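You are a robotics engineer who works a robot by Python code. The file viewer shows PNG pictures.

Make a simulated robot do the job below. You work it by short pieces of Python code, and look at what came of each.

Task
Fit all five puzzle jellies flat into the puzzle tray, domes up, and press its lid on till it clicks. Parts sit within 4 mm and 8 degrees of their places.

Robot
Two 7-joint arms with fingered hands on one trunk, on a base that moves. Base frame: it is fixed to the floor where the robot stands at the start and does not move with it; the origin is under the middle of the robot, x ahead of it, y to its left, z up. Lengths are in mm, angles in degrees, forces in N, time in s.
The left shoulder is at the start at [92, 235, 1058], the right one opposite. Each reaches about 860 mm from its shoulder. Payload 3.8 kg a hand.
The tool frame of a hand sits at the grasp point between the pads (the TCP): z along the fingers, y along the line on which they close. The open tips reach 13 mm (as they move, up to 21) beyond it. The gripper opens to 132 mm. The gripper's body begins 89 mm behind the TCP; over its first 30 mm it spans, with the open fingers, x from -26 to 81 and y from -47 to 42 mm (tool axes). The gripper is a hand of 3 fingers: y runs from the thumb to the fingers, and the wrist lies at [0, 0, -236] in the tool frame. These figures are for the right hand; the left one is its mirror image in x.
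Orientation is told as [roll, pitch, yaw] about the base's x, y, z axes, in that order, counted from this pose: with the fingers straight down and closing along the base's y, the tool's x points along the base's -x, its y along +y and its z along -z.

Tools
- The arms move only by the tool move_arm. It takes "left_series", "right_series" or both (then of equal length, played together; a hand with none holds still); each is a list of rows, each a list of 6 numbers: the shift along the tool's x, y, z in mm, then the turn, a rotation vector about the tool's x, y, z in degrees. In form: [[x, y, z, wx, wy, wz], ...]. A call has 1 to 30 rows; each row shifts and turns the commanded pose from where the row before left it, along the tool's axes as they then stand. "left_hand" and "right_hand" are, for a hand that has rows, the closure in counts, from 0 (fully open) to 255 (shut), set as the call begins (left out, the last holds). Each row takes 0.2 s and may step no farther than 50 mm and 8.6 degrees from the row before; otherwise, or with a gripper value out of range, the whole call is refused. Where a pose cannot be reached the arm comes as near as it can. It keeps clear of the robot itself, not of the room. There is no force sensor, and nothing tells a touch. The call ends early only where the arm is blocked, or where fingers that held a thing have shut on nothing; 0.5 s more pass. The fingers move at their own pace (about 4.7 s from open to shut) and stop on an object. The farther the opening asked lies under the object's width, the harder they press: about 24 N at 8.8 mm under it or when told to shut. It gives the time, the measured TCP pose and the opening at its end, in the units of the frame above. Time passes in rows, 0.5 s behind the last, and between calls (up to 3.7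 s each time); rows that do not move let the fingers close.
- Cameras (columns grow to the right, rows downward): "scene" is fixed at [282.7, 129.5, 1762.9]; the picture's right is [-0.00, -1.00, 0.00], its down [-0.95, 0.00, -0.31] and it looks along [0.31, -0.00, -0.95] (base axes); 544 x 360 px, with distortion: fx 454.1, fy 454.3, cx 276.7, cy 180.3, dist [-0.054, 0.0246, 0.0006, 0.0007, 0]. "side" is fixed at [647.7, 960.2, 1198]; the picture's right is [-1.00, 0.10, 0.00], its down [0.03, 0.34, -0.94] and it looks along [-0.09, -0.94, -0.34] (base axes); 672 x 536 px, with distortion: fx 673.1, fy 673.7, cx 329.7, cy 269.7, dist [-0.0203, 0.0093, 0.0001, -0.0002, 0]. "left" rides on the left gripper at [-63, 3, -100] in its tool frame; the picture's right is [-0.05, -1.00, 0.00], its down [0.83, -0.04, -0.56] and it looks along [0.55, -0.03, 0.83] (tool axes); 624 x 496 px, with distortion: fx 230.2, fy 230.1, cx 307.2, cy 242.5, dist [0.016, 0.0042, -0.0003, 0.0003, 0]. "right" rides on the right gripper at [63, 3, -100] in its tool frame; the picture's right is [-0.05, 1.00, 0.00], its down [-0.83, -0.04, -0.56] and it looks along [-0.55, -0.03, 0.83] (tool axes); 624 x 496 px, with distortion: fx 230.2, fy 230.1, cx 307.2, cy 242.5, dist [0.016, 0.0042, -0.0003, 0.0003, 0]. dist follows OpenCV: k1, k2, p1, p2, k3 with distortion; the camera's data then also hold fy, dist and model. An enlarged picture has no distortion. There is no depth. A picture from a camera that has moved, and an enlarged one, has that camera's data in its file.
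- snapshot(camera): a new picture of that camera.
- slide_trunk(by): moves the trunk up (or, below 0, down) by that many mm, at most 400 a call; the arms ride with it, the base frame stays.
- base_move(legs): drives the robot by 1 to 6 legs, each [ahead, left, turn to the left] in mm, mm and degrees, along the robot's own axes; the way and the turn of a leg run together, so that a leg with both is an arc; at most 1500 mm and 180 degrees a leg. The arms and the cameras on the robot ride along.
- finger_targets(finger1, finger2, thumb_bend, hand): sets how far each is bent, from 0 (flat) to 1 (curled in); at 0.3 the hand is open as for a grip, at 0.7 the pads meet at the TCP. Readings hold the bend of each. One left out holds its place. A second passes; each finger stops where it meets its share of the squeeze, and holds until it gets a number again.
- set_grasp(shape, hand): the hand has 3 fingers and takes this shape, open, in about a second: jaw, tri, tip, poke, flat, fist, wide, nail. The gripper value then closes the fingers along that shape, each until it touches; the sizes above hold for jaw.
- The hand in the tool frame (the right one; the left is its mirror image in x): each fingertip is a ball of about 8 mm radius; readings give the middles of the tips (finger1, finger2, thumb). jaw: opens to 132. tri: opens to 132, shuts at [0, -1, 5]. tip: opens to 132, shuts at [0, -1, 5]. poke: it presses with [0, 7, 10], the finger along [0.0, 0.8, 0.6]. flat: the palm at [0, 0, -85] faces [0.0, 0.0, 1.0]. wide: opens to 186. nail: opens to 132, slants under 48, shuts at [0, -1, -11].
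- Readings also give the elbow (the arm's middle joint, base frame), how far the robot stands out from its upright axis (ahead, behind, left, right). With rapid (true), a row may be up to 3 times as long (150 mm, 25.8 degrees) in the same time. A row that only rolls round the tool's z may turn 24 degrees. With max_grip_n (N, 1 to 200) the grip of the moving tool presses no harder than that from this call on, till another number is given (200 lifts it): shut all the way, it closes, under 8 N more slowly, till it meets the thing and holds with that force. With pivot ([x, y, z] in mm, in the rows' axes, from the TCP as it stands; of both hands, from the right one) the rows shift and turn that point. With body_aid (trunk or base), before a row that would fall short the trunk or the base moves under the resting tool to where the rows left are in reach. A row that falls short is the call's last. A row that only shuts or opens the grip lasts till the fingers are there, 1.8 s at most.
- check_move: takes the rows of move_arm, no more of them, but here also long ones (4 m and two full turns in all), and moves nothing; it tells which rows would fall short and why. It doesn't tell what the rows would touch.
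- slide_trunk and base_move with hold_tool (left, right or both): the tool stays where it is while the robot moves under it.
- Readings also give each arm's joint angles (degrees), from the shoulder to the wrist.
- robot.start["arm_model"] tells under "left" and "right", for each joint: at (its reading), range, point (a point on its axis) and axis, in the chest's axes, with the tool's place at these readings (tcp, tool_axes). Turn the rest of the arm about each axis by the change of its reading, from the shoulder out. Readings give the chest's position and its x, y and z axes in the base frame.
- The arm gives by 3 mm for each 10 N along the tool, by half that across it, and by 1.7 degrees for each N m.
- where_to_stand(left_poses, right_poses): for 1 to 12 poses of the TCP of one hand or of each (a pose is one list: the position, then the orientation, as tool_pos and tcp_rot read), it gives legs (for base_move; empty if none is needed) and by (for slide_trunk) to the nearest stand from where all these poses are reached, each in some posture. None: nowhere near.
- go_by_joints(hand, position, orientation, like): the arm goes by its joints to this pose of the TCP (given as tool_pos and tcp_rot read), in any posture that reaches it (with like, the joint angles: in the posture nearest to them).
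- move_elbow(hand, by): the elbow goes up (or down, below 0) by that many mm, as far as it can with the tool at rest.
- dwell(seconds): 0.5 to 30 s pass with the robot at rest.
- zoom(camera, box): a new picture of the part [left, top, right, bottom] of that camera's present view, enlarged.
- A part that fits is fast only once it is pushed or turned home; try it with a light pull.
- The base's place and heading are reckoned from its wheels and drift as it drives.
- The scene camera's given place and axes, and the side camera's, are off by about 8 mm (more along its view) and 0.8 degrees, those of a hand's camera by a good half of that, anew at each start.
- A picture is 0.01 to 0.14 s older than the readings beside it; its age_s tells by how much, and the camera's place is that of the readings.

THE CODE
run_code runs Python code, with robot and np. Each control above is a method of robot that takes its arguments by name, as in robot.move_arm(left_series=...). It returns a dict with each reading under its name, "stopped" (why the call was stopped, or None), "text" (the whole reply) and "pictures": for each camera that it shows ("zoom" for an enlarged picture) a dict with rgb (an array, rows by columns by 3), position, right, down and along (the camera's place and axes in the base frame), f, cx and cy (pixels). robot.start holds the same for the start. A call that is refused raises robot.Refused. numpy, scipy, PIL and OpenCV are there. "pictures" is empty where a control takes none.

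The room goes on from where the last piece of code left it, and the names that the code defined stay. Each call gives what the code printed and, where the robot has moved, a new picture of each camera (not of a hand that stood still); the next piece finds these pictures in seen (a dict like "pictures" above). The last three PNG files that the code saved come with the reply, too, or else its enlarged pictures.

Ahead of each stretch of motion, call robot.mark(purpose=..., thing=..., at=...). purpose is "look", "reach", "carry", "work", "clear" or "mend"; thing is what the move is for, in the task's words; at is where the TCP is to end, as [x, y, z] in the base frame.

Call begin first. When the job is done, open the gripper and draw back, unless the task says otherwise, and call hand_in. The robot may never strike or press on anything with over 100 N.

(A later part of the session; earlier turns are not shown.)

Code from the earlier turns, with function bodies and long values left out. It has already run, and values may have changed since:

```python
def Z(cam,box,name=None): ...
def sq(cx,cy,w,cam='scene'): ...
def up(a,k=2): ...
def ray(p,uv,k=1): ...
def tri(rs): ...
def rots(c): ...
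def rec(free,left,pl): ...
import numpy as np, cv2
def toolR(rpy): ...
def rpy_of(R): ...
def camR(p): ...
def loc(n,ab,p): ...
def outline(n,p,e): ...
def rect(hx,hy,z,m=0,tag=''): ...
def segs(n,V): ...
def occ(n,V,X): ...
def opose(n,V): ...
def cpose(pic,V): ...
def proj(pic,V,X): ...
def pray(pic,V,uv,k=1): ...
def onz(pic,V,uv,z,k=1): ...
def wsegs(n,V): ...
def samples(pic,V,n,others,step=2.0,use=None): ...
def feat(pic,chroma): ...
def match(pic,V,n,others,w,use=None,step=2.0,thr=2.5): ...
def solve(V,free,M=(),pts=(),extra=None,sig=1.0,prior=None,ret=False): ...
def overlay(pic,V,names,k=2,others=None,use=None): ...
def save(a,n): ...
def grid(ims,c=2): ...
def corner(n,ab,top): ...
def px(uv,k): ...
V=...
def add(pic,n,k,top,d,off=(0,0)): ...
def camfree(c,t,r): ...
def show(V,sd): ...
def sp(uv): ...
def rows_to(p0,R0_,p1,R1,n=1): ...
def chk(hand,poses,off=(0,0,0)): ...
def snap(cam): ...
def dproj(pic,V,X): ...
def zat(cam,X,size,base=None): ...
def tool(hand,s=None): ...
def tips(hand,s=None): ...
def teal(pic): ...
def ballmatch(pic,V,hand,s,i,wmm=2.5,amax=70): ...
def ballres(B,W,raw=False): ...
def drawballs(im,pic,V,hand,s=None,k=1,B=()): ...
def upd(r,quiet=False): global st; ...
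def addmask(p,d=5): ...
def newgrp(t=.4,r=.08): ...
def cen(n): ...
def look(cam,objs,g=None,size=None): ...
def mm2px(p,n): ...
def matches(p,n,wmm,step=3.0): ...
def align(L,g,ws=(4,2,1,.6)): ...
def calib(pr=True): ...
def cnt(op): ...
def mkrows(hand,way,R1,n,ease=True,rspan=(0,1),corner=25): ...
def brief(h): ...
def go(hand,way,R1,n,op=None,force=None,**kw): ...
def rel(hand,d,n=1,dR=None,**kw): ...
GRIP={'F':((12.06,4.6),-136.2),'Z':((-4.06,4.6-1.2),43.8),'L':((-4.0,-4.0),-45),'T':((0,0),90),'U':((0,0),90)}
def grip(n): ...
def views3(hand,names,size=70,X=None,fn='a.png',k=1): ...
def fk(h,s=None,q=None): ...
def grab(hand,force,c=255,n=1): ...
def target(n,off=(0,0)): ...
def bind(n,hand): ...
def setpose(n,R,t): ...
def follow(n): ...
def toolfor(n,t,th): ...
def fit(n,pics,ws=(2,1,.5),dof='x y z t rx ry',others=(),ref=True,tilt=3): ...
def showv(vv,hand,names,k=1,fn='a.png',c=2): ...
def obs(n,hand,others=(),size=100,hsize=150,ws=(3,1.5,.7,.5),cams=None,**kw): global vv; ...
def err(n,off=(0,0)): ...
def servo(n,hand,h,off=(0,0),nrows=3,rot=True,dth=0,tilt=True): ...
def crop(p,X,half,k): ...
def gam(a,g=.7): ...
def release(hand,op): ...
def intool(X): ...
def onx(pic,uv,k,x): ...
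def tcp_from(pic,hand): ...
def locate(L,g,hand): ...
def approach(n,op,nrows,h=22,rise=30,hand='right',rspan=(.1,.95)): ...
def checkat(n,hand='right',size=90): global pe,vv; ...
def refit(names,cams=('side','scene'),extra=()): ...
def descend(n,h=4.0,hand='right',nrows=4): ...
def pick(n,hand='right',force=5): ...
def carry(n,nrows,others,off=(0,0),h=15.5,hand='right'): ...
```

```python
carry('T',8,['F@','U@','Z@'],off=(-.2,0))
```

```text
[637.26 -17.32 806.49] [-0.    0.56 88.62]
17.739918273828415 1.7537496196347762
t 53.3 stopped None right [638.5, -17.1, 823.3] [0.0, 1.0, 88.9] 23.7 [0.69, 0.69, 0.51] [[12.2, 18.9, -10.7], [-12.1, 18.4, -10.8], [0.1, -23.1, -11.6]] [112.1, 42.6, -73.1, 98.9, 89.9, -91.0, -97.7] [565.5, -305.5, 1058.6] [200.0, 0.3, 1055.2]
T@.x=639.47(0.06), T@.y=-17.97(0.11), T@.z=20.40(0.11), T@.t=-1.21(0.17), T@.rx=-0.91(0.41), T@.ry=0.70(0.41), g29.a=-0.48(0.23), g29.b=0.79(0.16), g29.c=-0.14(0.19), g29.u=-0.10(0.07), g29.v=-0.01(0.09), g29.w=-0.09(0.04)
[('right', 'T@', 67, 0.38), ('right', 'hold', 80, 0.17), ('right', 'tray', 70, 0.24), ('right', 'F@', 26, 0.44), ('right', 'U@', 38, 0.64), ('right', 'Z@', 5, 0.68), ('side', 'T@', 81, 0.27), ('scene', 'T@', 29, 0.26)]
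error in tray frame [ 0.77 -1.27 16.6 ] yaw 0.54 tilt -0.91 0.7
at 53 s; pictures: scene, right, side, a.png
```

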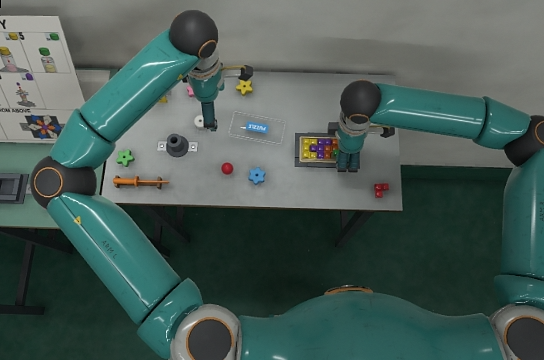

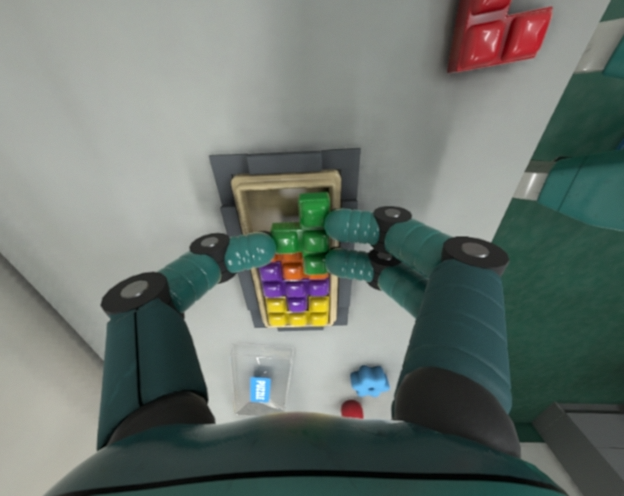

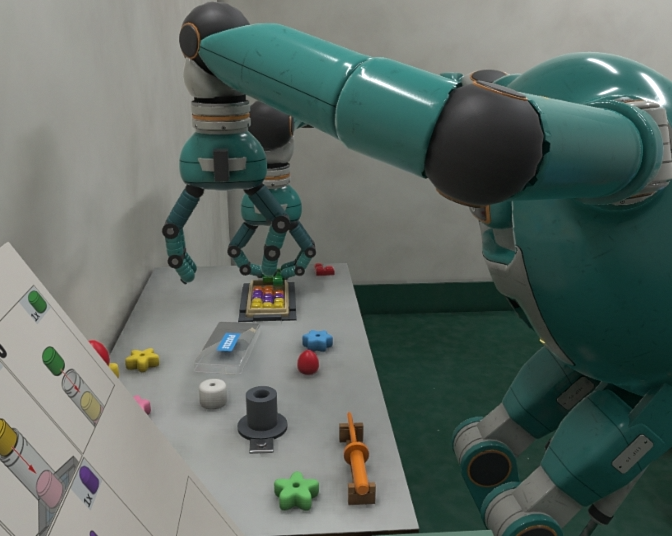

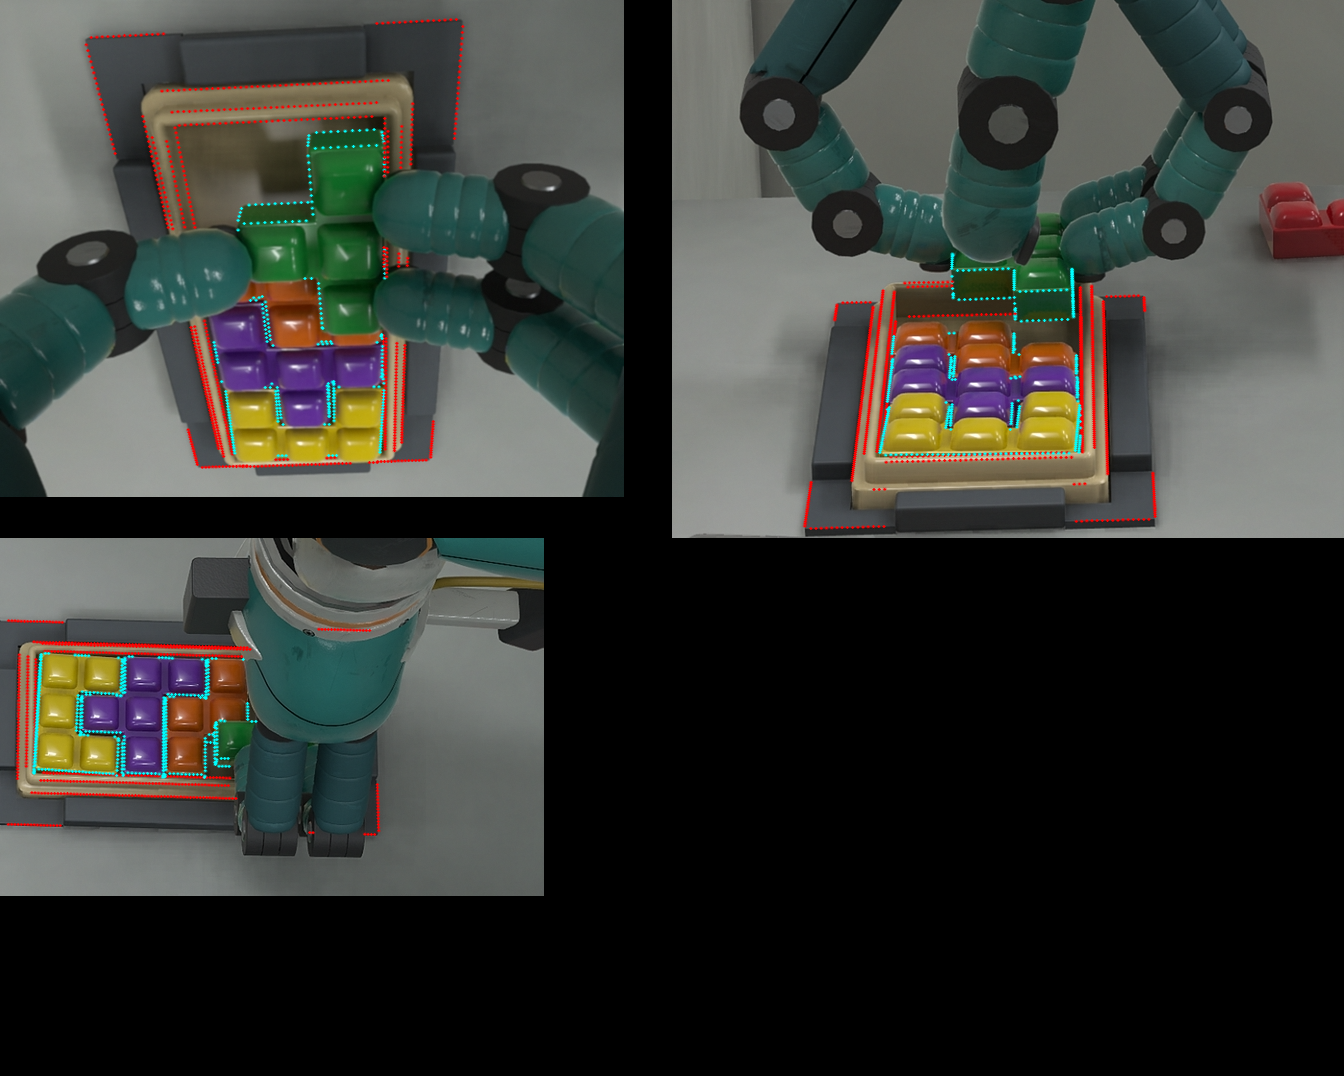

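```python
IN=['F@','U@','Z@']
servo('T@','right',10.2,off=(-.1,0),rot=False,nrows=2)
obs('T@','right',others=IN,size=70,hsize=150,ws=(3,2,1.5,.7,.5));err('T@')
```

```text
shift [-0.83  1.3  -6.4 ]
t 53.9 stopped None right [637.7, -17.4, 817.5] [0.1, 1.0, 88.9] 23.7 [0.69, 0.69, 0.51] [[12.2, 18.9, -10.7], [-12.1, 18.4, -10.8], [0.1, -23.1, -11.6]] [111.6, 42.1, -73.5, 98.8, 89.2, -90.5, -97.5] [562.7, -304.0, 1055.9] [200.1, 0.3, 1055.2]
T@.x=638.09(0.06), T@.y=-16.12(0.13), T@.z=13.35(0.13), T@.t=-1.39(0.17), T@.rx=-0.97(0.45), T@.ry=0.73(0.47), g30.a=-1.09(0.23), g30.b=-0.73(0.17), g30.c=0.33(0.20), g30.u=-0.11(0.08), g30.v=0.00(0.10), g30.w=-0.08(0.04)
[('right', 'T@', 65, 0.49), ('right', 'hold', 74, 0.26), ('right', 'tray', 64, 0.28), ('right', 'F@', 26, 0.72), ('right', 'U@', 34, 0.54), ('right', 'Z@', 9, 1.36), ('side', 'T@', 74, 0.37), ('scene', 'T@', 28, 0.24)]
error in tray frame [-0.66  0.54  9.55] yaw 0.36 tilt -0.97 0.73
at 54 s; pictures: scene, right, side, a.png
```

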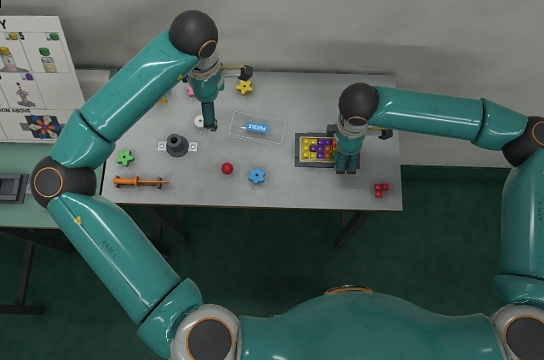

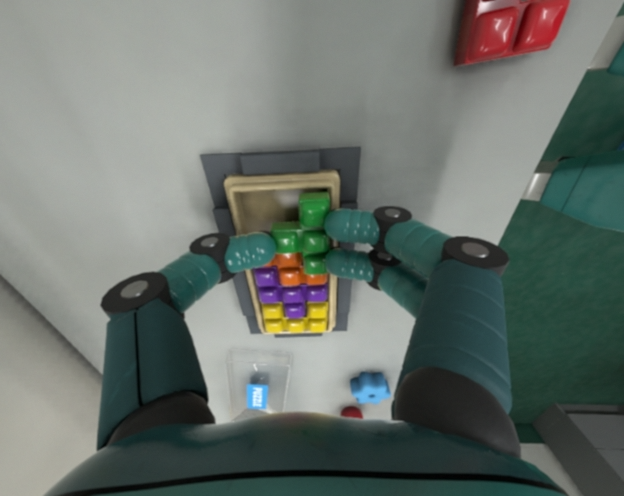

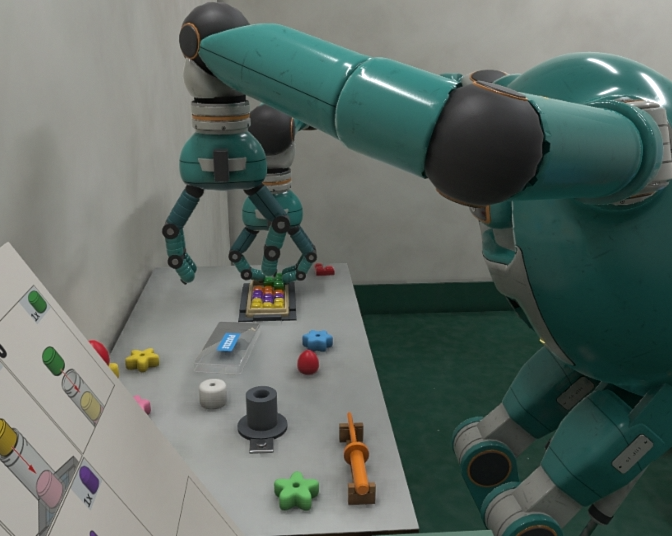

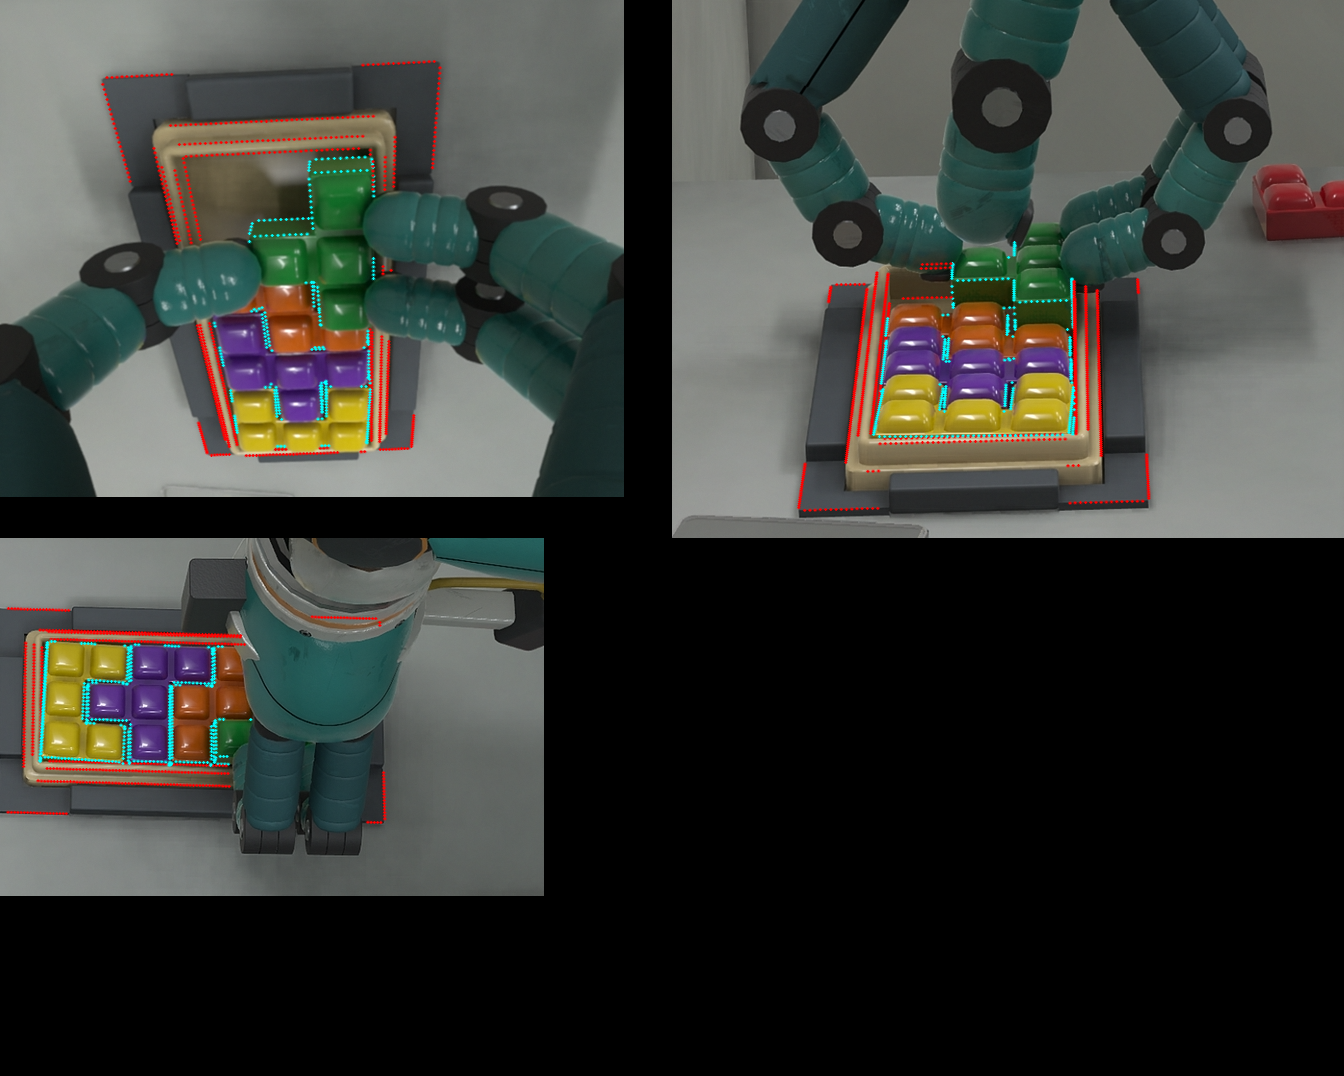

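```python
p0=tool('right')[1];d=np.array([.6,-.45,-4.7])
go('right',[p0+d*(1,1,.12),p0+d],None,3,corner=1)
for k,x in zip('xyz',d): V['T@.'+k]+=x
obs('T@','right',others=IN,size=70,hsize=150,ws=(3,2,1.5,.7,.5));err('T@')
```

```text
t 54.8 stopped None right [637.6, -17.4, 812.4] [0.0, 1.0, 88.9] 23.7 [0.69, 0.69, 0.51] [[12.2, 18.9, -10.7], [-12.1, 18.4, -10.8], [0.1, -23.1, -11.6]] [111.0, 42.1, -73.7, 98.9, 88.6, -90.1, -97.5] [562.6, -306.0, 1050.8] [200.0, 0.3, 1055.2]
T@.x=638.42(0.08), T@.y=-15.91(0.17), T@.z=6.42(0.24), T@.t=-1.65(0.18), T@.rx=0.80(0.66), T@.ry=0.44(0.67), g31.a=-1.27(0.23), g31.b=0.70(0.16), g31.c=-0.44(0.20), g31.u=-0.06(0.08), g31.v=0.07(0.10), g31.w=-0.06(0.04)
[('right', 'T@', 55, 0.33), ('right', 'hold', 72, 0.23), ('right', 'tray', 70, 0.25), ('right', 'F@', 27, 1.06), ('right', 'U@', 35, 0.54), ('right', 'Z@', 12, 0.58), ('side', 'T@', 60, 0.65), ('scene', 'T@', 23, 0.69)]
error in tray frame [-0.34  0.76  2.62] yaw 0.1 tilt 0.8 0.44
at 55 s; pictures: scene, right, side, a.png
```

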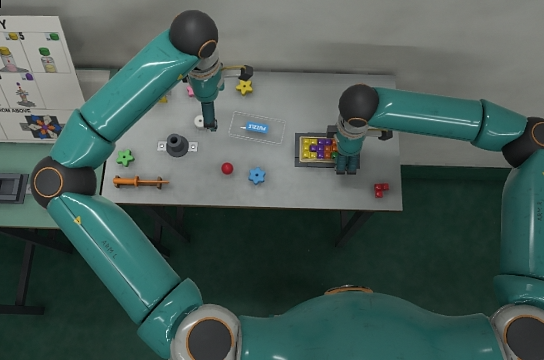

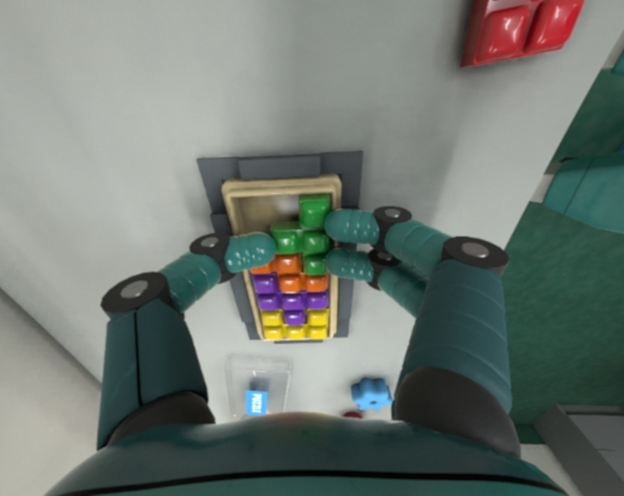

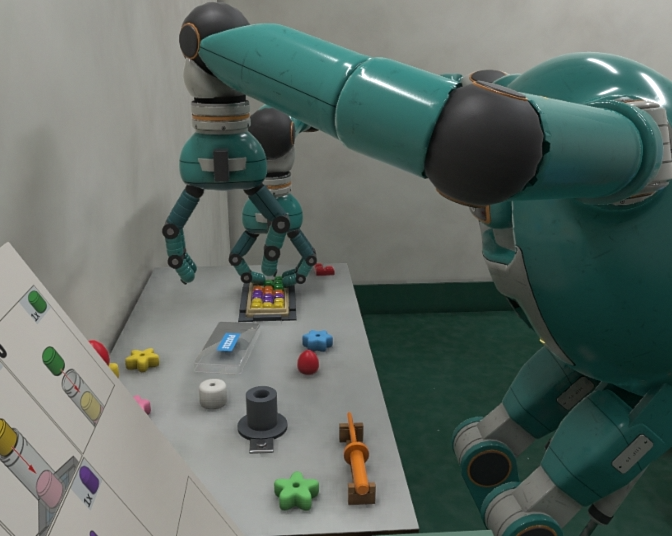

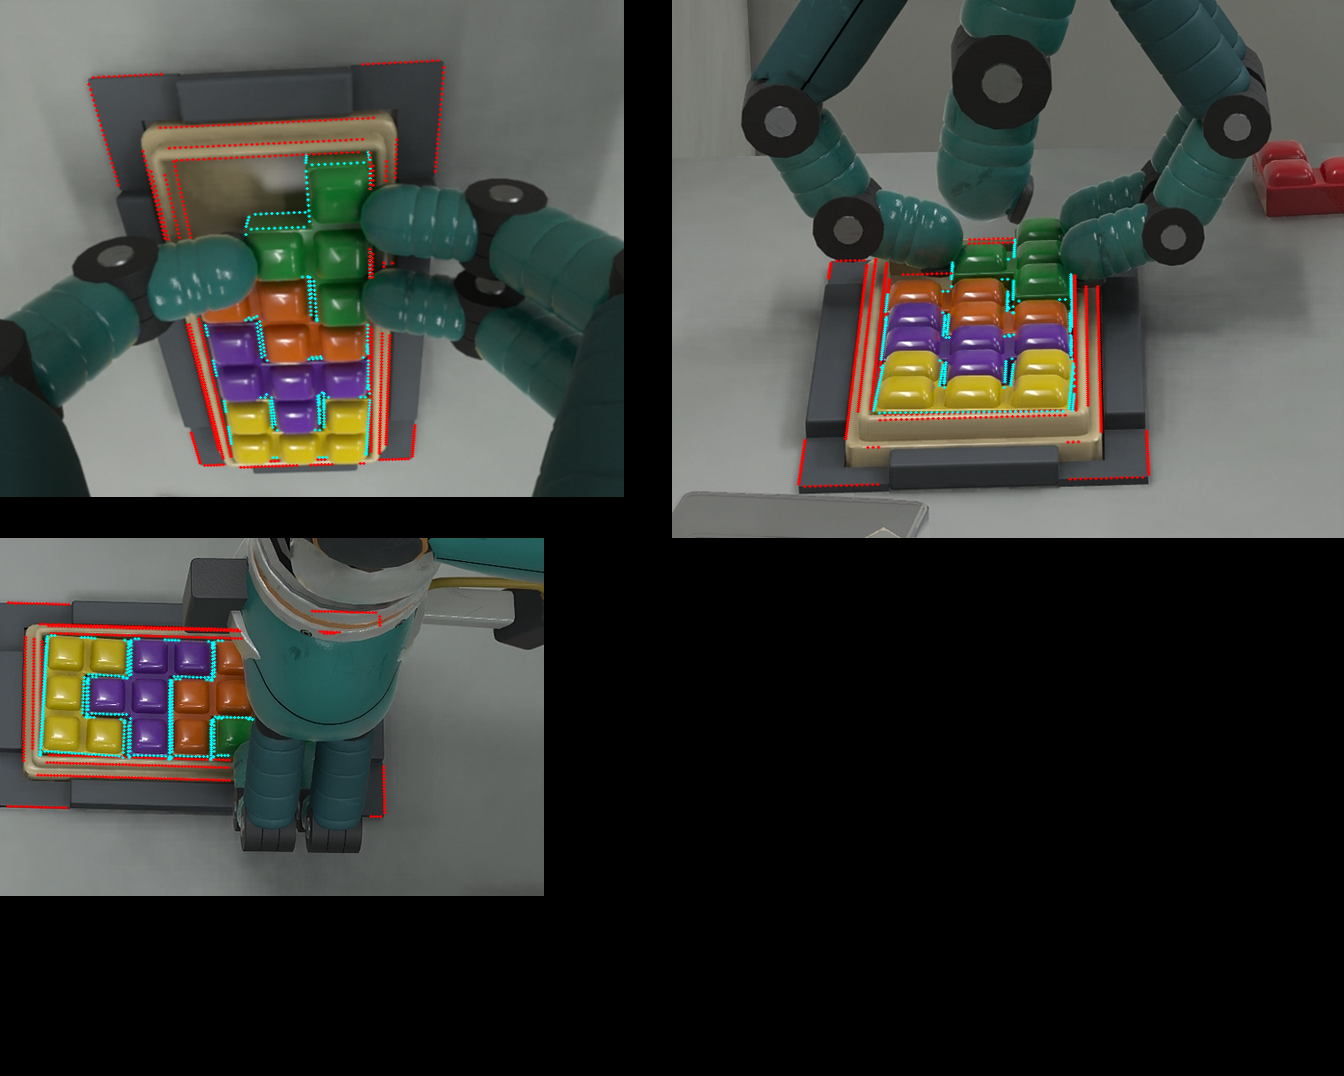

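```python
robot.mark(purpose='clear',thing='green puzzle jelly',at=[638,-17,840])
release('right',32)
V['T@.z']=V['fz'];V['T@.rx']=V['T@.ry']=0
obs('T@','right',others=IN,size=70,hsize=150,ws=(2,1.5,.7,.5));err('T@')
```

```text
t 55.8 stopped None right [637.6, -17.3, 812.7] [0.0, 1.0, 88.9] 29.7 [0.65, 0.65, 0.48] [[11.3, 24.0, -11.3], [-11.3, 23.3, -10.3], [-0.8, -25.4, -12.0]] [111.1, 42.1, -73.7, 98.9, 88.7, -90.1, -97.5] [562.6, -306.0, 1050.8] [200.0, 0.3, 1055.2]
T@.x=638.84(0.09), T@.y=-15.81(0.32), T@.z=2.51(0.42), T@.t=-1.32(0.17), T@.rx=1.40(0.95), T@.ry=-1.04(0.74), g32.a=-1.27(0.22), g32.b=0.78(0.16), g32.c=-0.42(0.18), g32.u=-0.07(0.07), g32.v=0.05(0.10), g32.w=-0.09(0.04)
[('right', 'T@', 68, 0.28), ('right', 'hold', 72, 0.22), ('right', 'tray', 78, 0.26), ('right', 'F@', 27, 0.8), ('right', 'U@', 35, 0.56), ('right', 'Z@', 17, 0.84), ('side', 'T@', 71, 0.72), ('scene', 'T@', 17, 1.52)]
error in tray frame [ 0.08  0.87 -1.29] yaw 0.44 tilt 1.4 -1.04
at 56 s; pictures: scene, right, side, a.png
```

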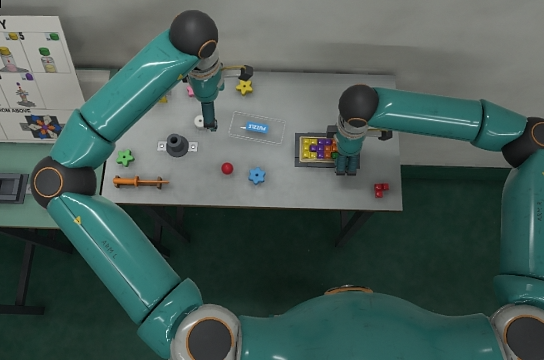

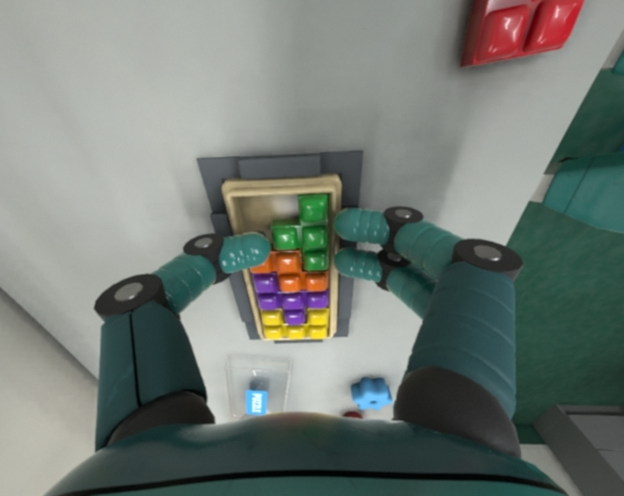

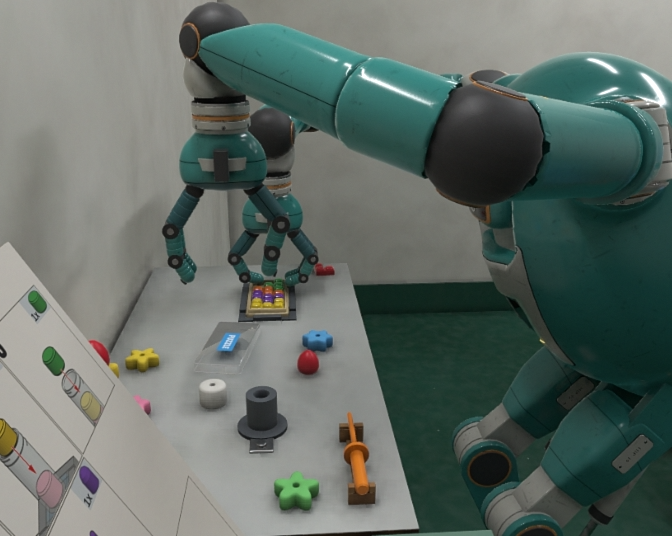

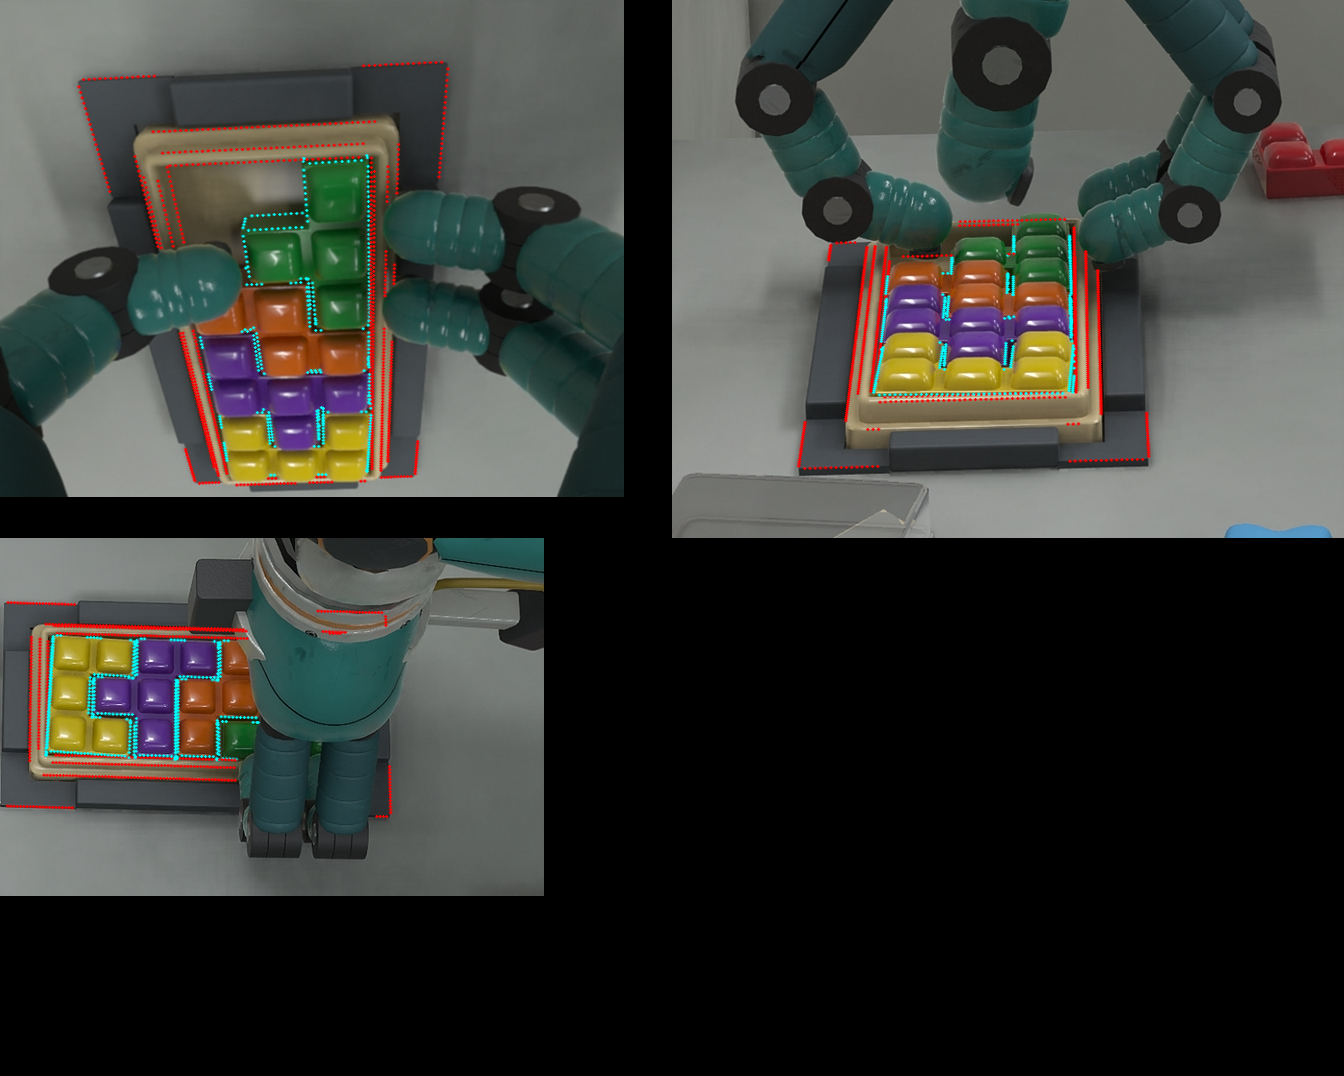

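```python
GRIP['L']=((-3.5,-3.5),-45)
rel('right',(0,0,16),2)
approach('L',23,21,rise=18,rspan=(0,1));checkat('L',size=130);IN=['U@','F@','Z@','T@'];refit(IN)
```

```text
t 56.7 stopped None right [637.1, -17.3, 828.5] [0.0, 0.9, 88.9] 30.2 [0.65, 0.65, 0.48] [[11.3, 24.0, -11.3], [-11.3, 23.3, -10.3], [-0.8, -25.4, -12.0]] [112.3, 42.5, -72.6, 99.2, 90.1, -91.6, -97.3] [564.1, -301.5, 1059.8] [200.0, 0.3, 1055.2]
[555.38 -98.27] -42.02079242474427 9.32128164697332 8.30625536759306
t 61.4 stopped None right [555.9, -97.8, 822.7] [-0.1, 0.1, -42.7] 21.6 [0.69, 0.69, 0.52] [[12.3, 18.9, -11.4], [-11.5, 19.2, -10.8], [0.4, -20.8, -12.3]] [108.3, 59.6, -73.0, 125.4, 91.1, -87.4, 42.9] [528.3, -398.7, 1074.3] [199.4, -0.6, 1057.2]
tcp by camera [555.25 -97.12 823.02] reading [555.9 -97.8 822.7] fk [554.43 -98.07 822.92]
wanted (array([555.38, -98.27]), -42.02079242474427) height 22.637674017606287
tray [647.73, 15.1, -1.75]
U@ error in tray frame [-0.12 -0.05  0.  ] yaw -2.31 tilt 0 0
F@ error in tray frame [-0.16 -0.87  0.  ] yaw -0.47 tilt 0 0
Z@ error in tray frame [0.11 0.03 0.  ] yaw -0.45 tilt 0 0
T@ error in tray frame [-0.03  1.22  0.  ] yaw 0.53 tilt 0 0
at 61 s; pictures: scene, right, side, a.png
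```

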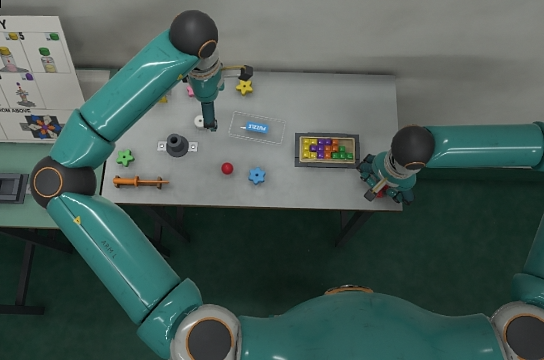

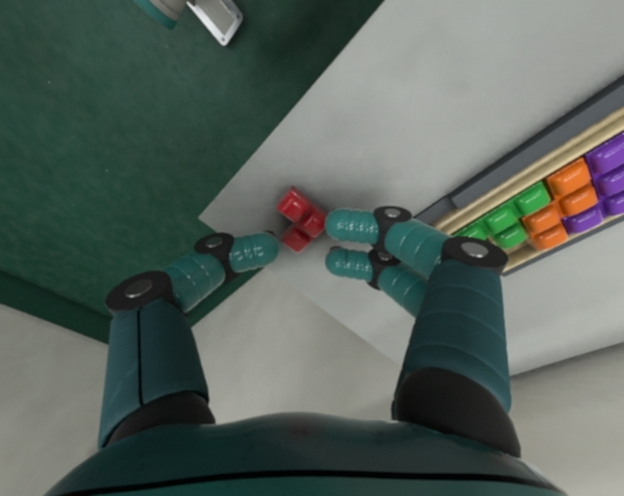

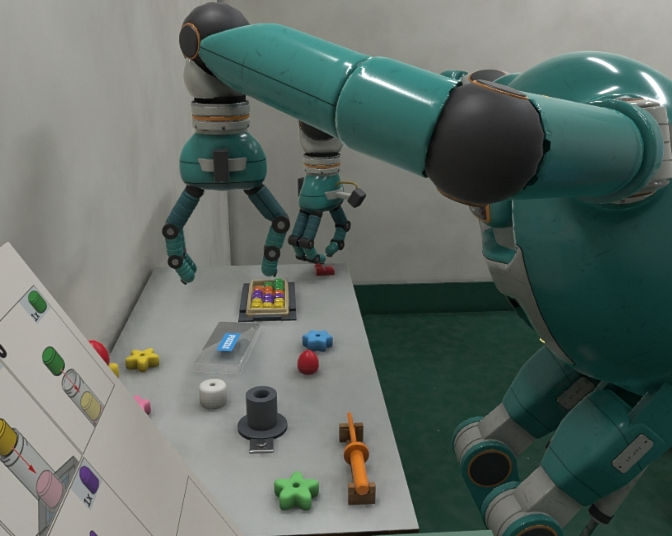

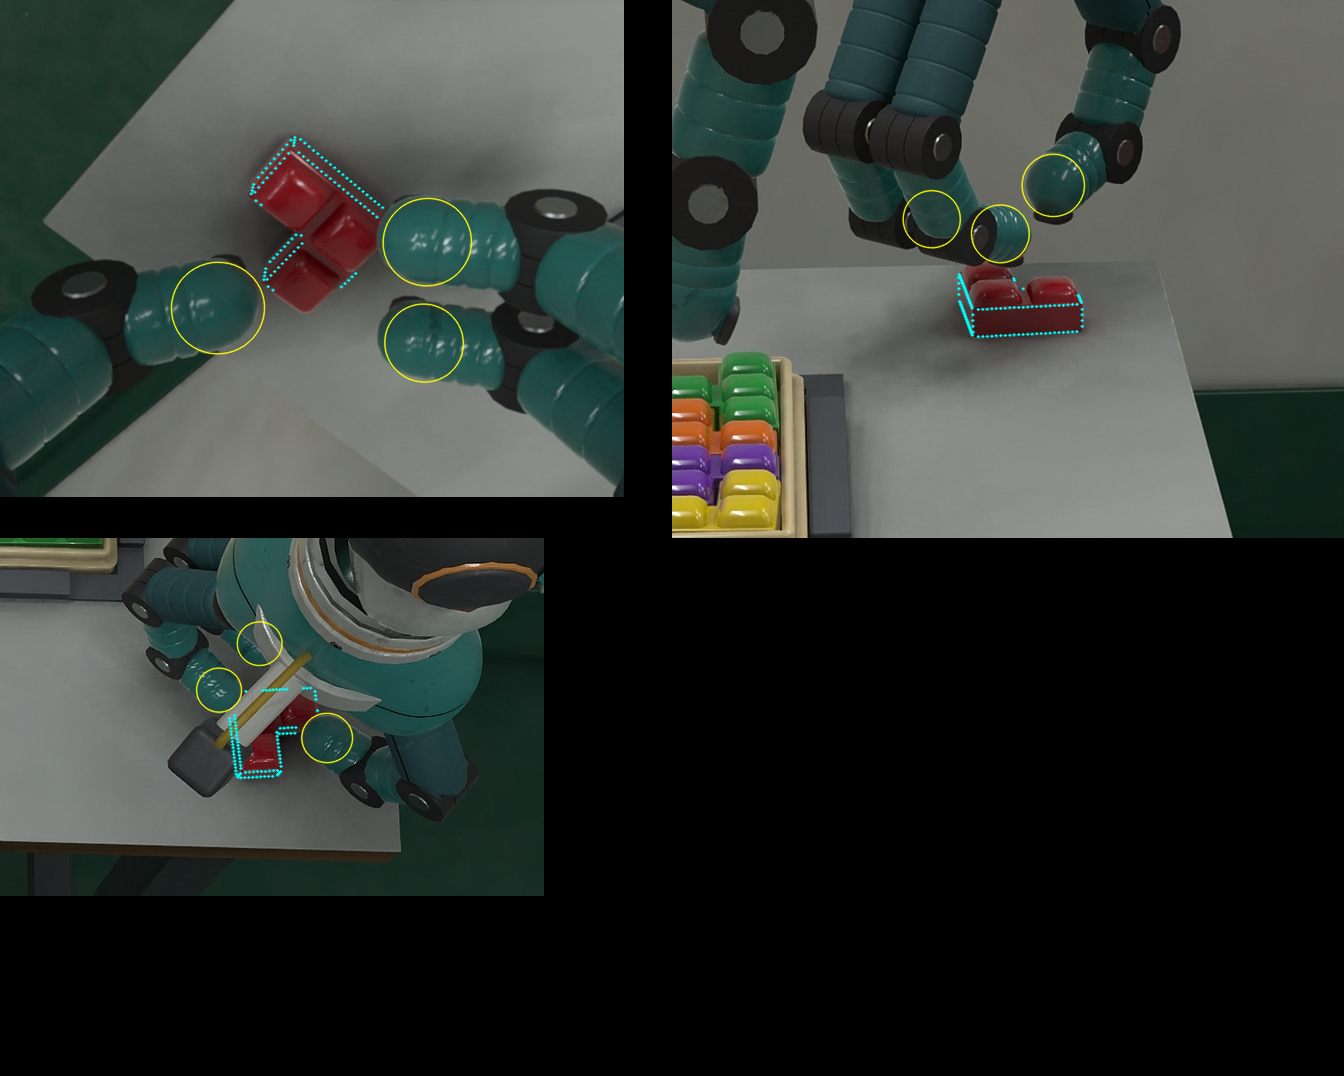

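```python
descend('L',4.0);checkat('L')
```

```text
[  0.17  -0.74 -18.53]
t 62.7 stopped None right [555.5, -98.1, 802.8] [0.2, -0.1, -41.7] 21.6 [0.69, 0.69, 0.52] [[12.3, 18.9, -11.4], [-11.5, 19.2, -10.8], [0.4, -20.8, -12.3]] [106.3, 59.2, -74.3, 125.6, 87.9, -86.2, 42.3] [528.1, -394.8, 1060.2] [199.3, -0.6, 1057.2]
tcp by camera [555.85 -97.99 804.37] reading [555.5 -98.1 802.8] fk [554.74 -99.59 804.29]
wanted (array([555.38, -98.27]), -42.02079242474427) height 3.9967309363734103
at 63 s; pictures: scene, right, side, a.png
```

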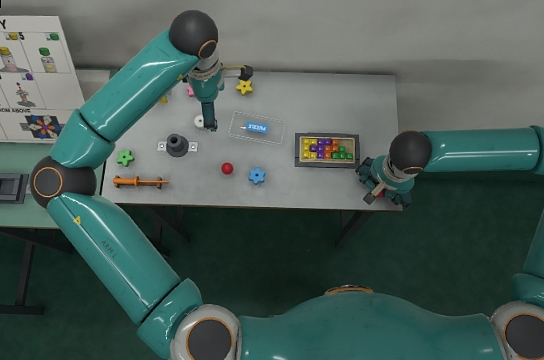

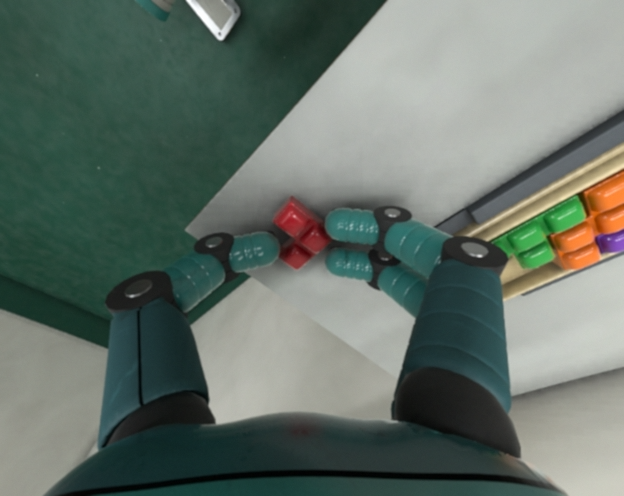

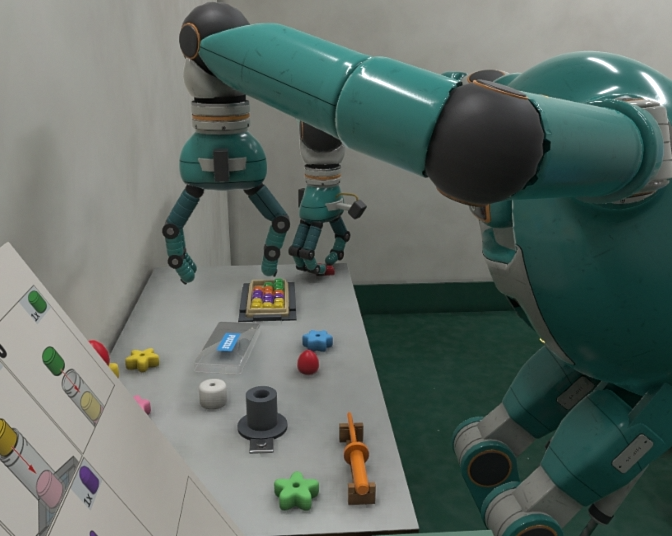

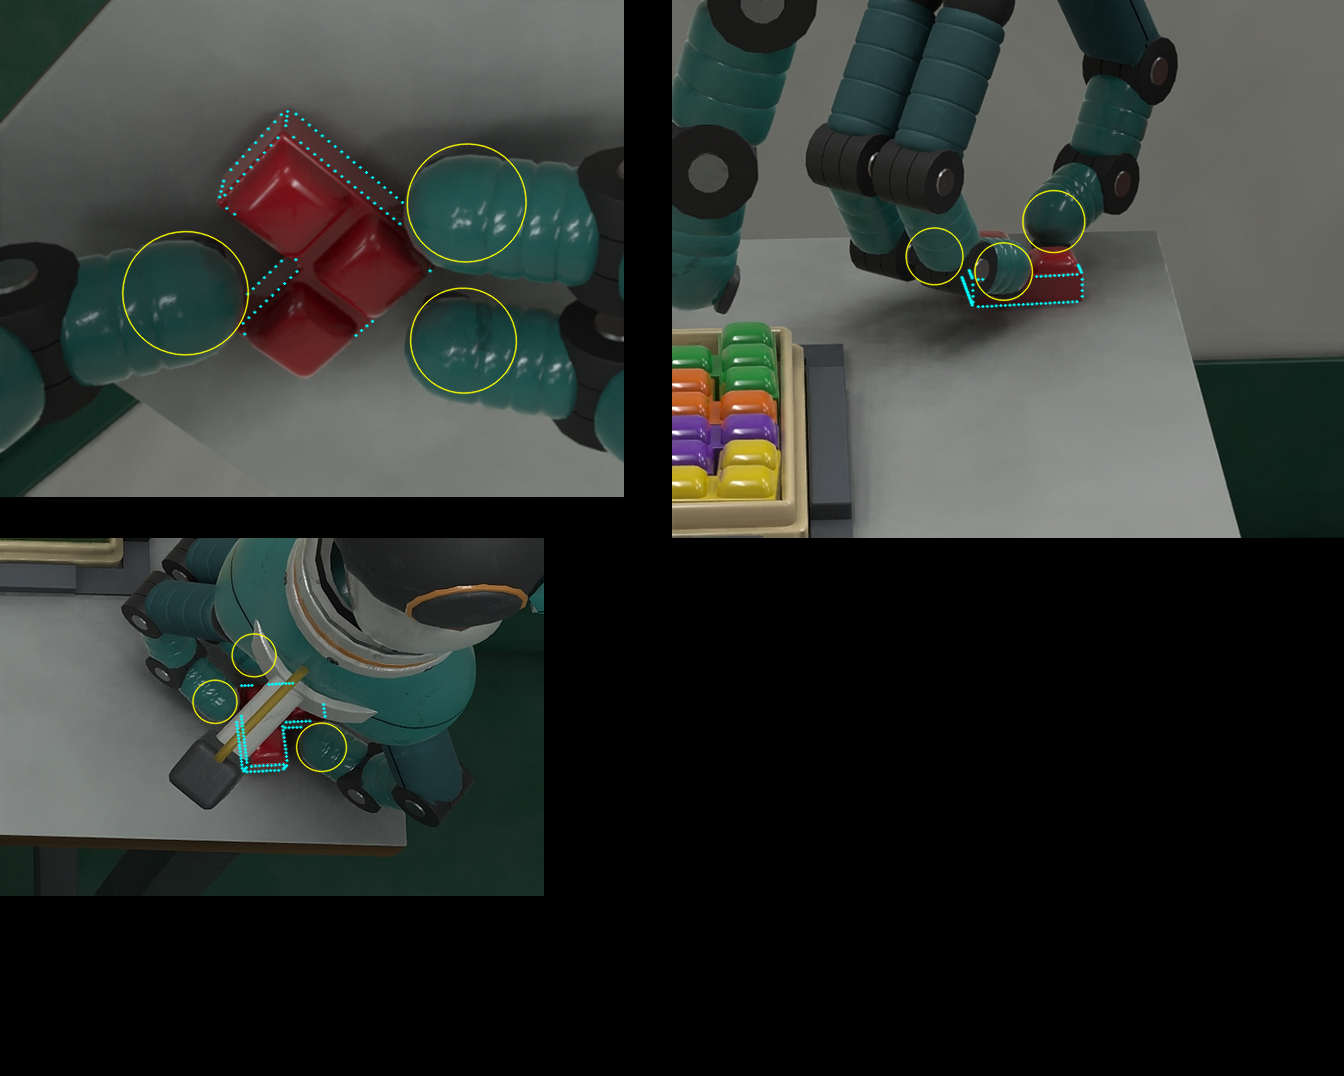

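```python
pick('L')
```

```text
t 63.5 stopped None right [555.5, -98.2, 802.7] [0.1, 0.0, -41.8] 14.1 [0.72, 0.72, 0.55] [[12.2, 14.0, -11.1], [-11.8, 13.9, -11.3], [-0.2, -16.9, -12.0]] [106.3, 59.2, -74.3, 125.5, 88.0, -86.2, 42.3] [528.1, -394.8, 1060.2] [199.4, -0.6, 1057.2]
t 64.5 stopped None right [555.7, -98.8, 824.6] [0.2, 0.0, -41.8] 13.6 [0.72, 0.72, 0.55] [[12.2, 14.0, -11.1], [-11.8, 13.9, -11.3], [-0.2, -16.9, -12.0]] [108.2, 59.9, -72.5, 125.7, 90.9, -87.7, 42.1] [528.8, -396.4, 1069.9] [199.4, -0.6, 1057.2]
L@.x=551.09(0.13), L@.y=-102.75(0.21), L@.z=20.61(0.20), L@.t=4.20(0.39), L@.rx=0.26(0.75), L@.ry=-0.46(0.42), g35.a=0.09(0.27), g35.b=-0.07(0.32), g35.c=-0.35(0.46), g35.u=0.00(0.12), g35.v=0.01(0.11), g35.w=0.00(0.12)
[('right', 'L@', 51, 0.31), ('side', 'L@', 37, 0.22), ('scene', 'L@', 40, 0.55)]
at 65 s; pictures: scene, right, side, a.png
```

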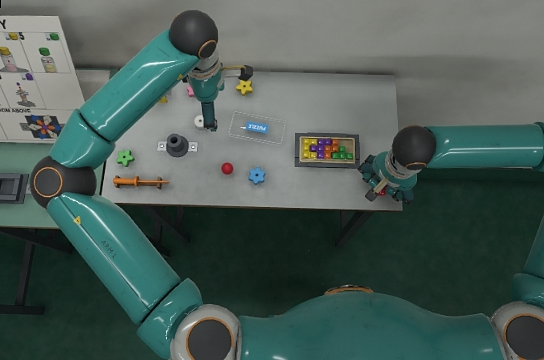

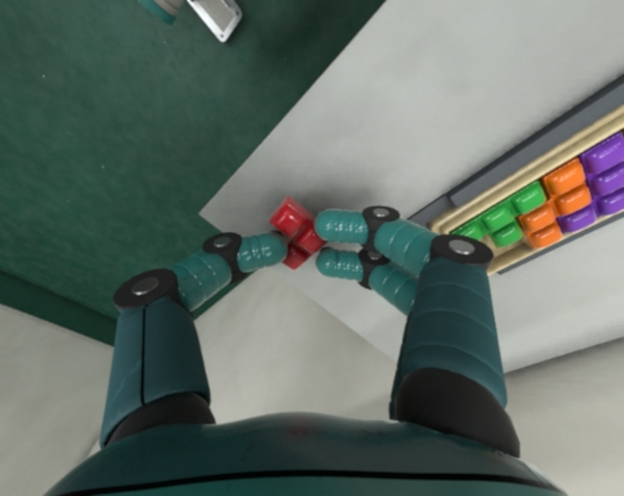

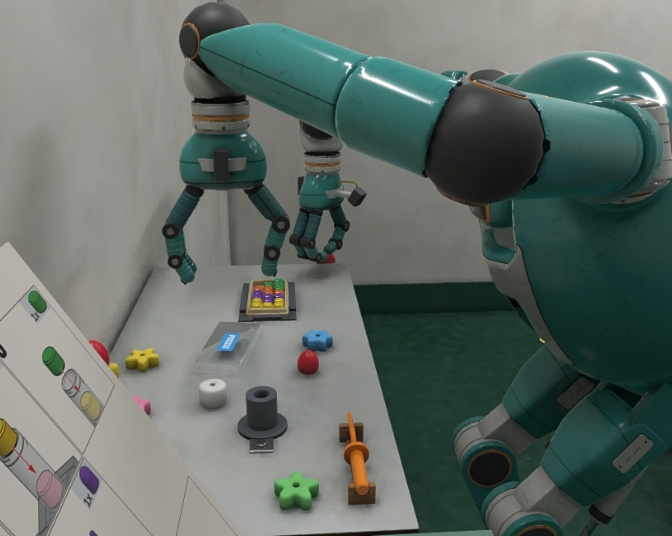

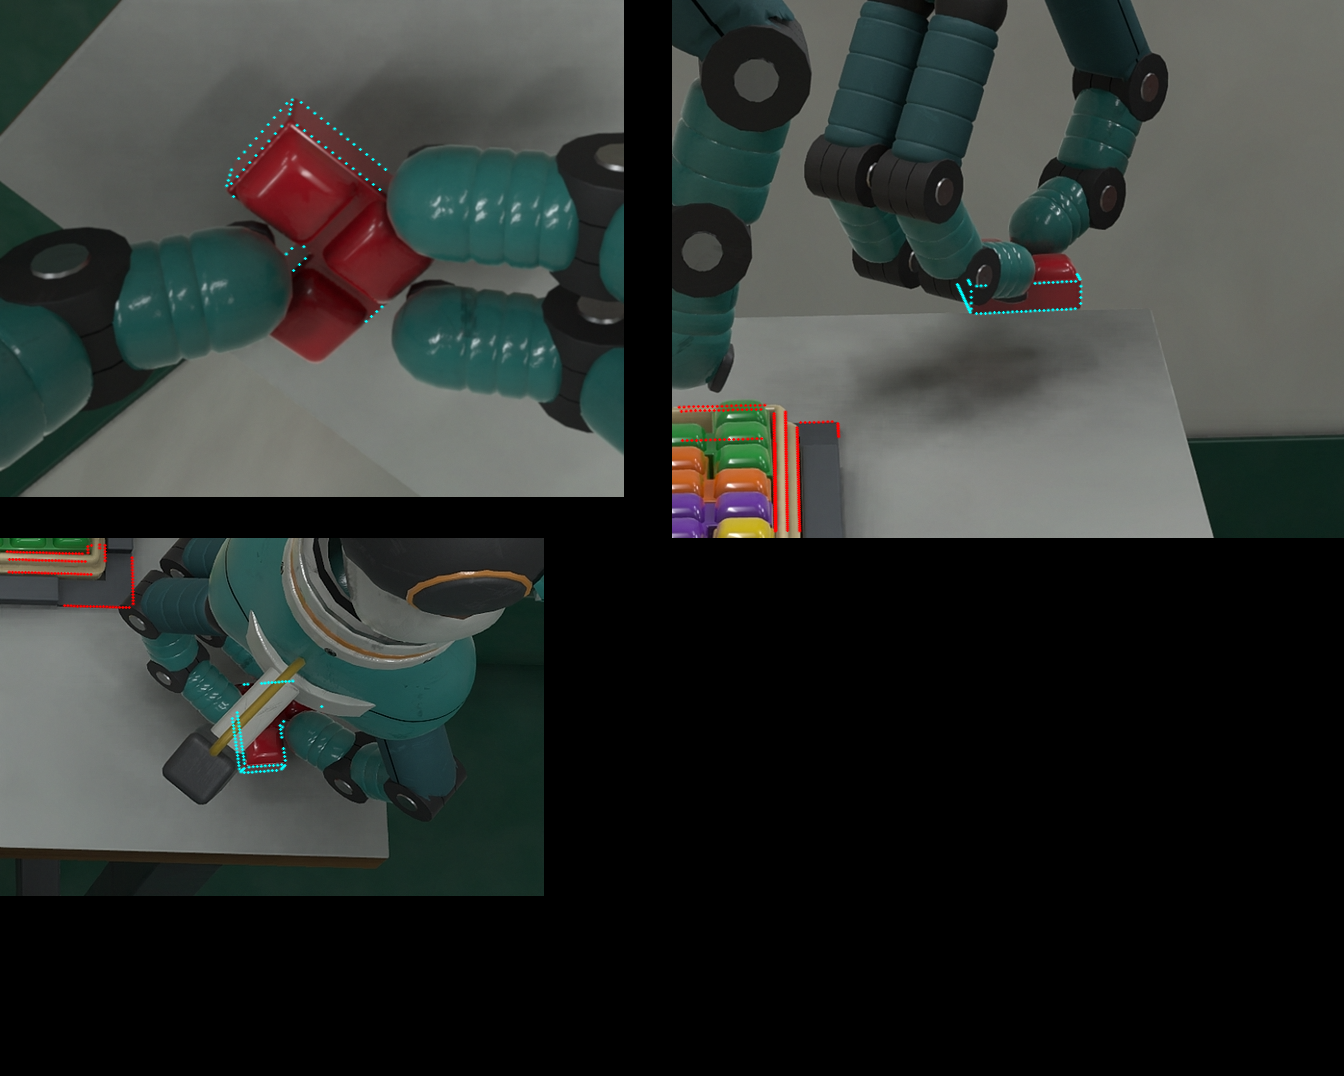

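```python
carry('L',16,IN,off=(0,0),h=15)
```

```text
[657.97 -30.15 807.73] [  -0.31    0.17 -137.75]
12.103223093707088 8.416371658849567
t 68.0 stopped None right [658.0, -29.7, 822.1] [-0.2, 0.1, -137.6] 13.6 [0.72, 0.72, 0.55] [[12.2, 14.0, -11.1], [-11.8, 13.9, -11.3], [-0.2, -16.9, -12.0]] [113.2, 44.7, -75.5, 96.4, 91.3, -87.7, 124.5] [564.0, -313.7, 1067.3] [200.0, 0.5, 1055.6]
L@.x=653.49(0.08), L@.y=-25.44(0.10), L@.z=17.25(0.12), L@.t=-92.37(0.29), L@.rx=0.02(0.58), L@.ry=-0.54(0.53), g36.a=0.55(0.20), g36.b=-0.38(0.24), g36.c=-0.39(0.23), g36.u=-0.07(0.10), g36.v=0.01(0.10), g36.w=-0.09(0.08)
[('right', 'L@', 50, 0.24), ('right', 'hold', 28, 0.61), ('right', 'tray', 15, 0.34), ('right', 'U@', 11, 1.39), ('right', 'F@', 34, 1.07), ('right', 'Z@', 42, 0.62), ('right', 'T@', 16, 0.65), ('side', 'L@', 64, 0.26), ('scene', 'L@', 34, 0.15)]
error in tray frame [-1.01 -0.35 13.45] yaw -0.62 tilt 0.02 -0.54
at 68 s; pictures: scene, right, side, a.png
```

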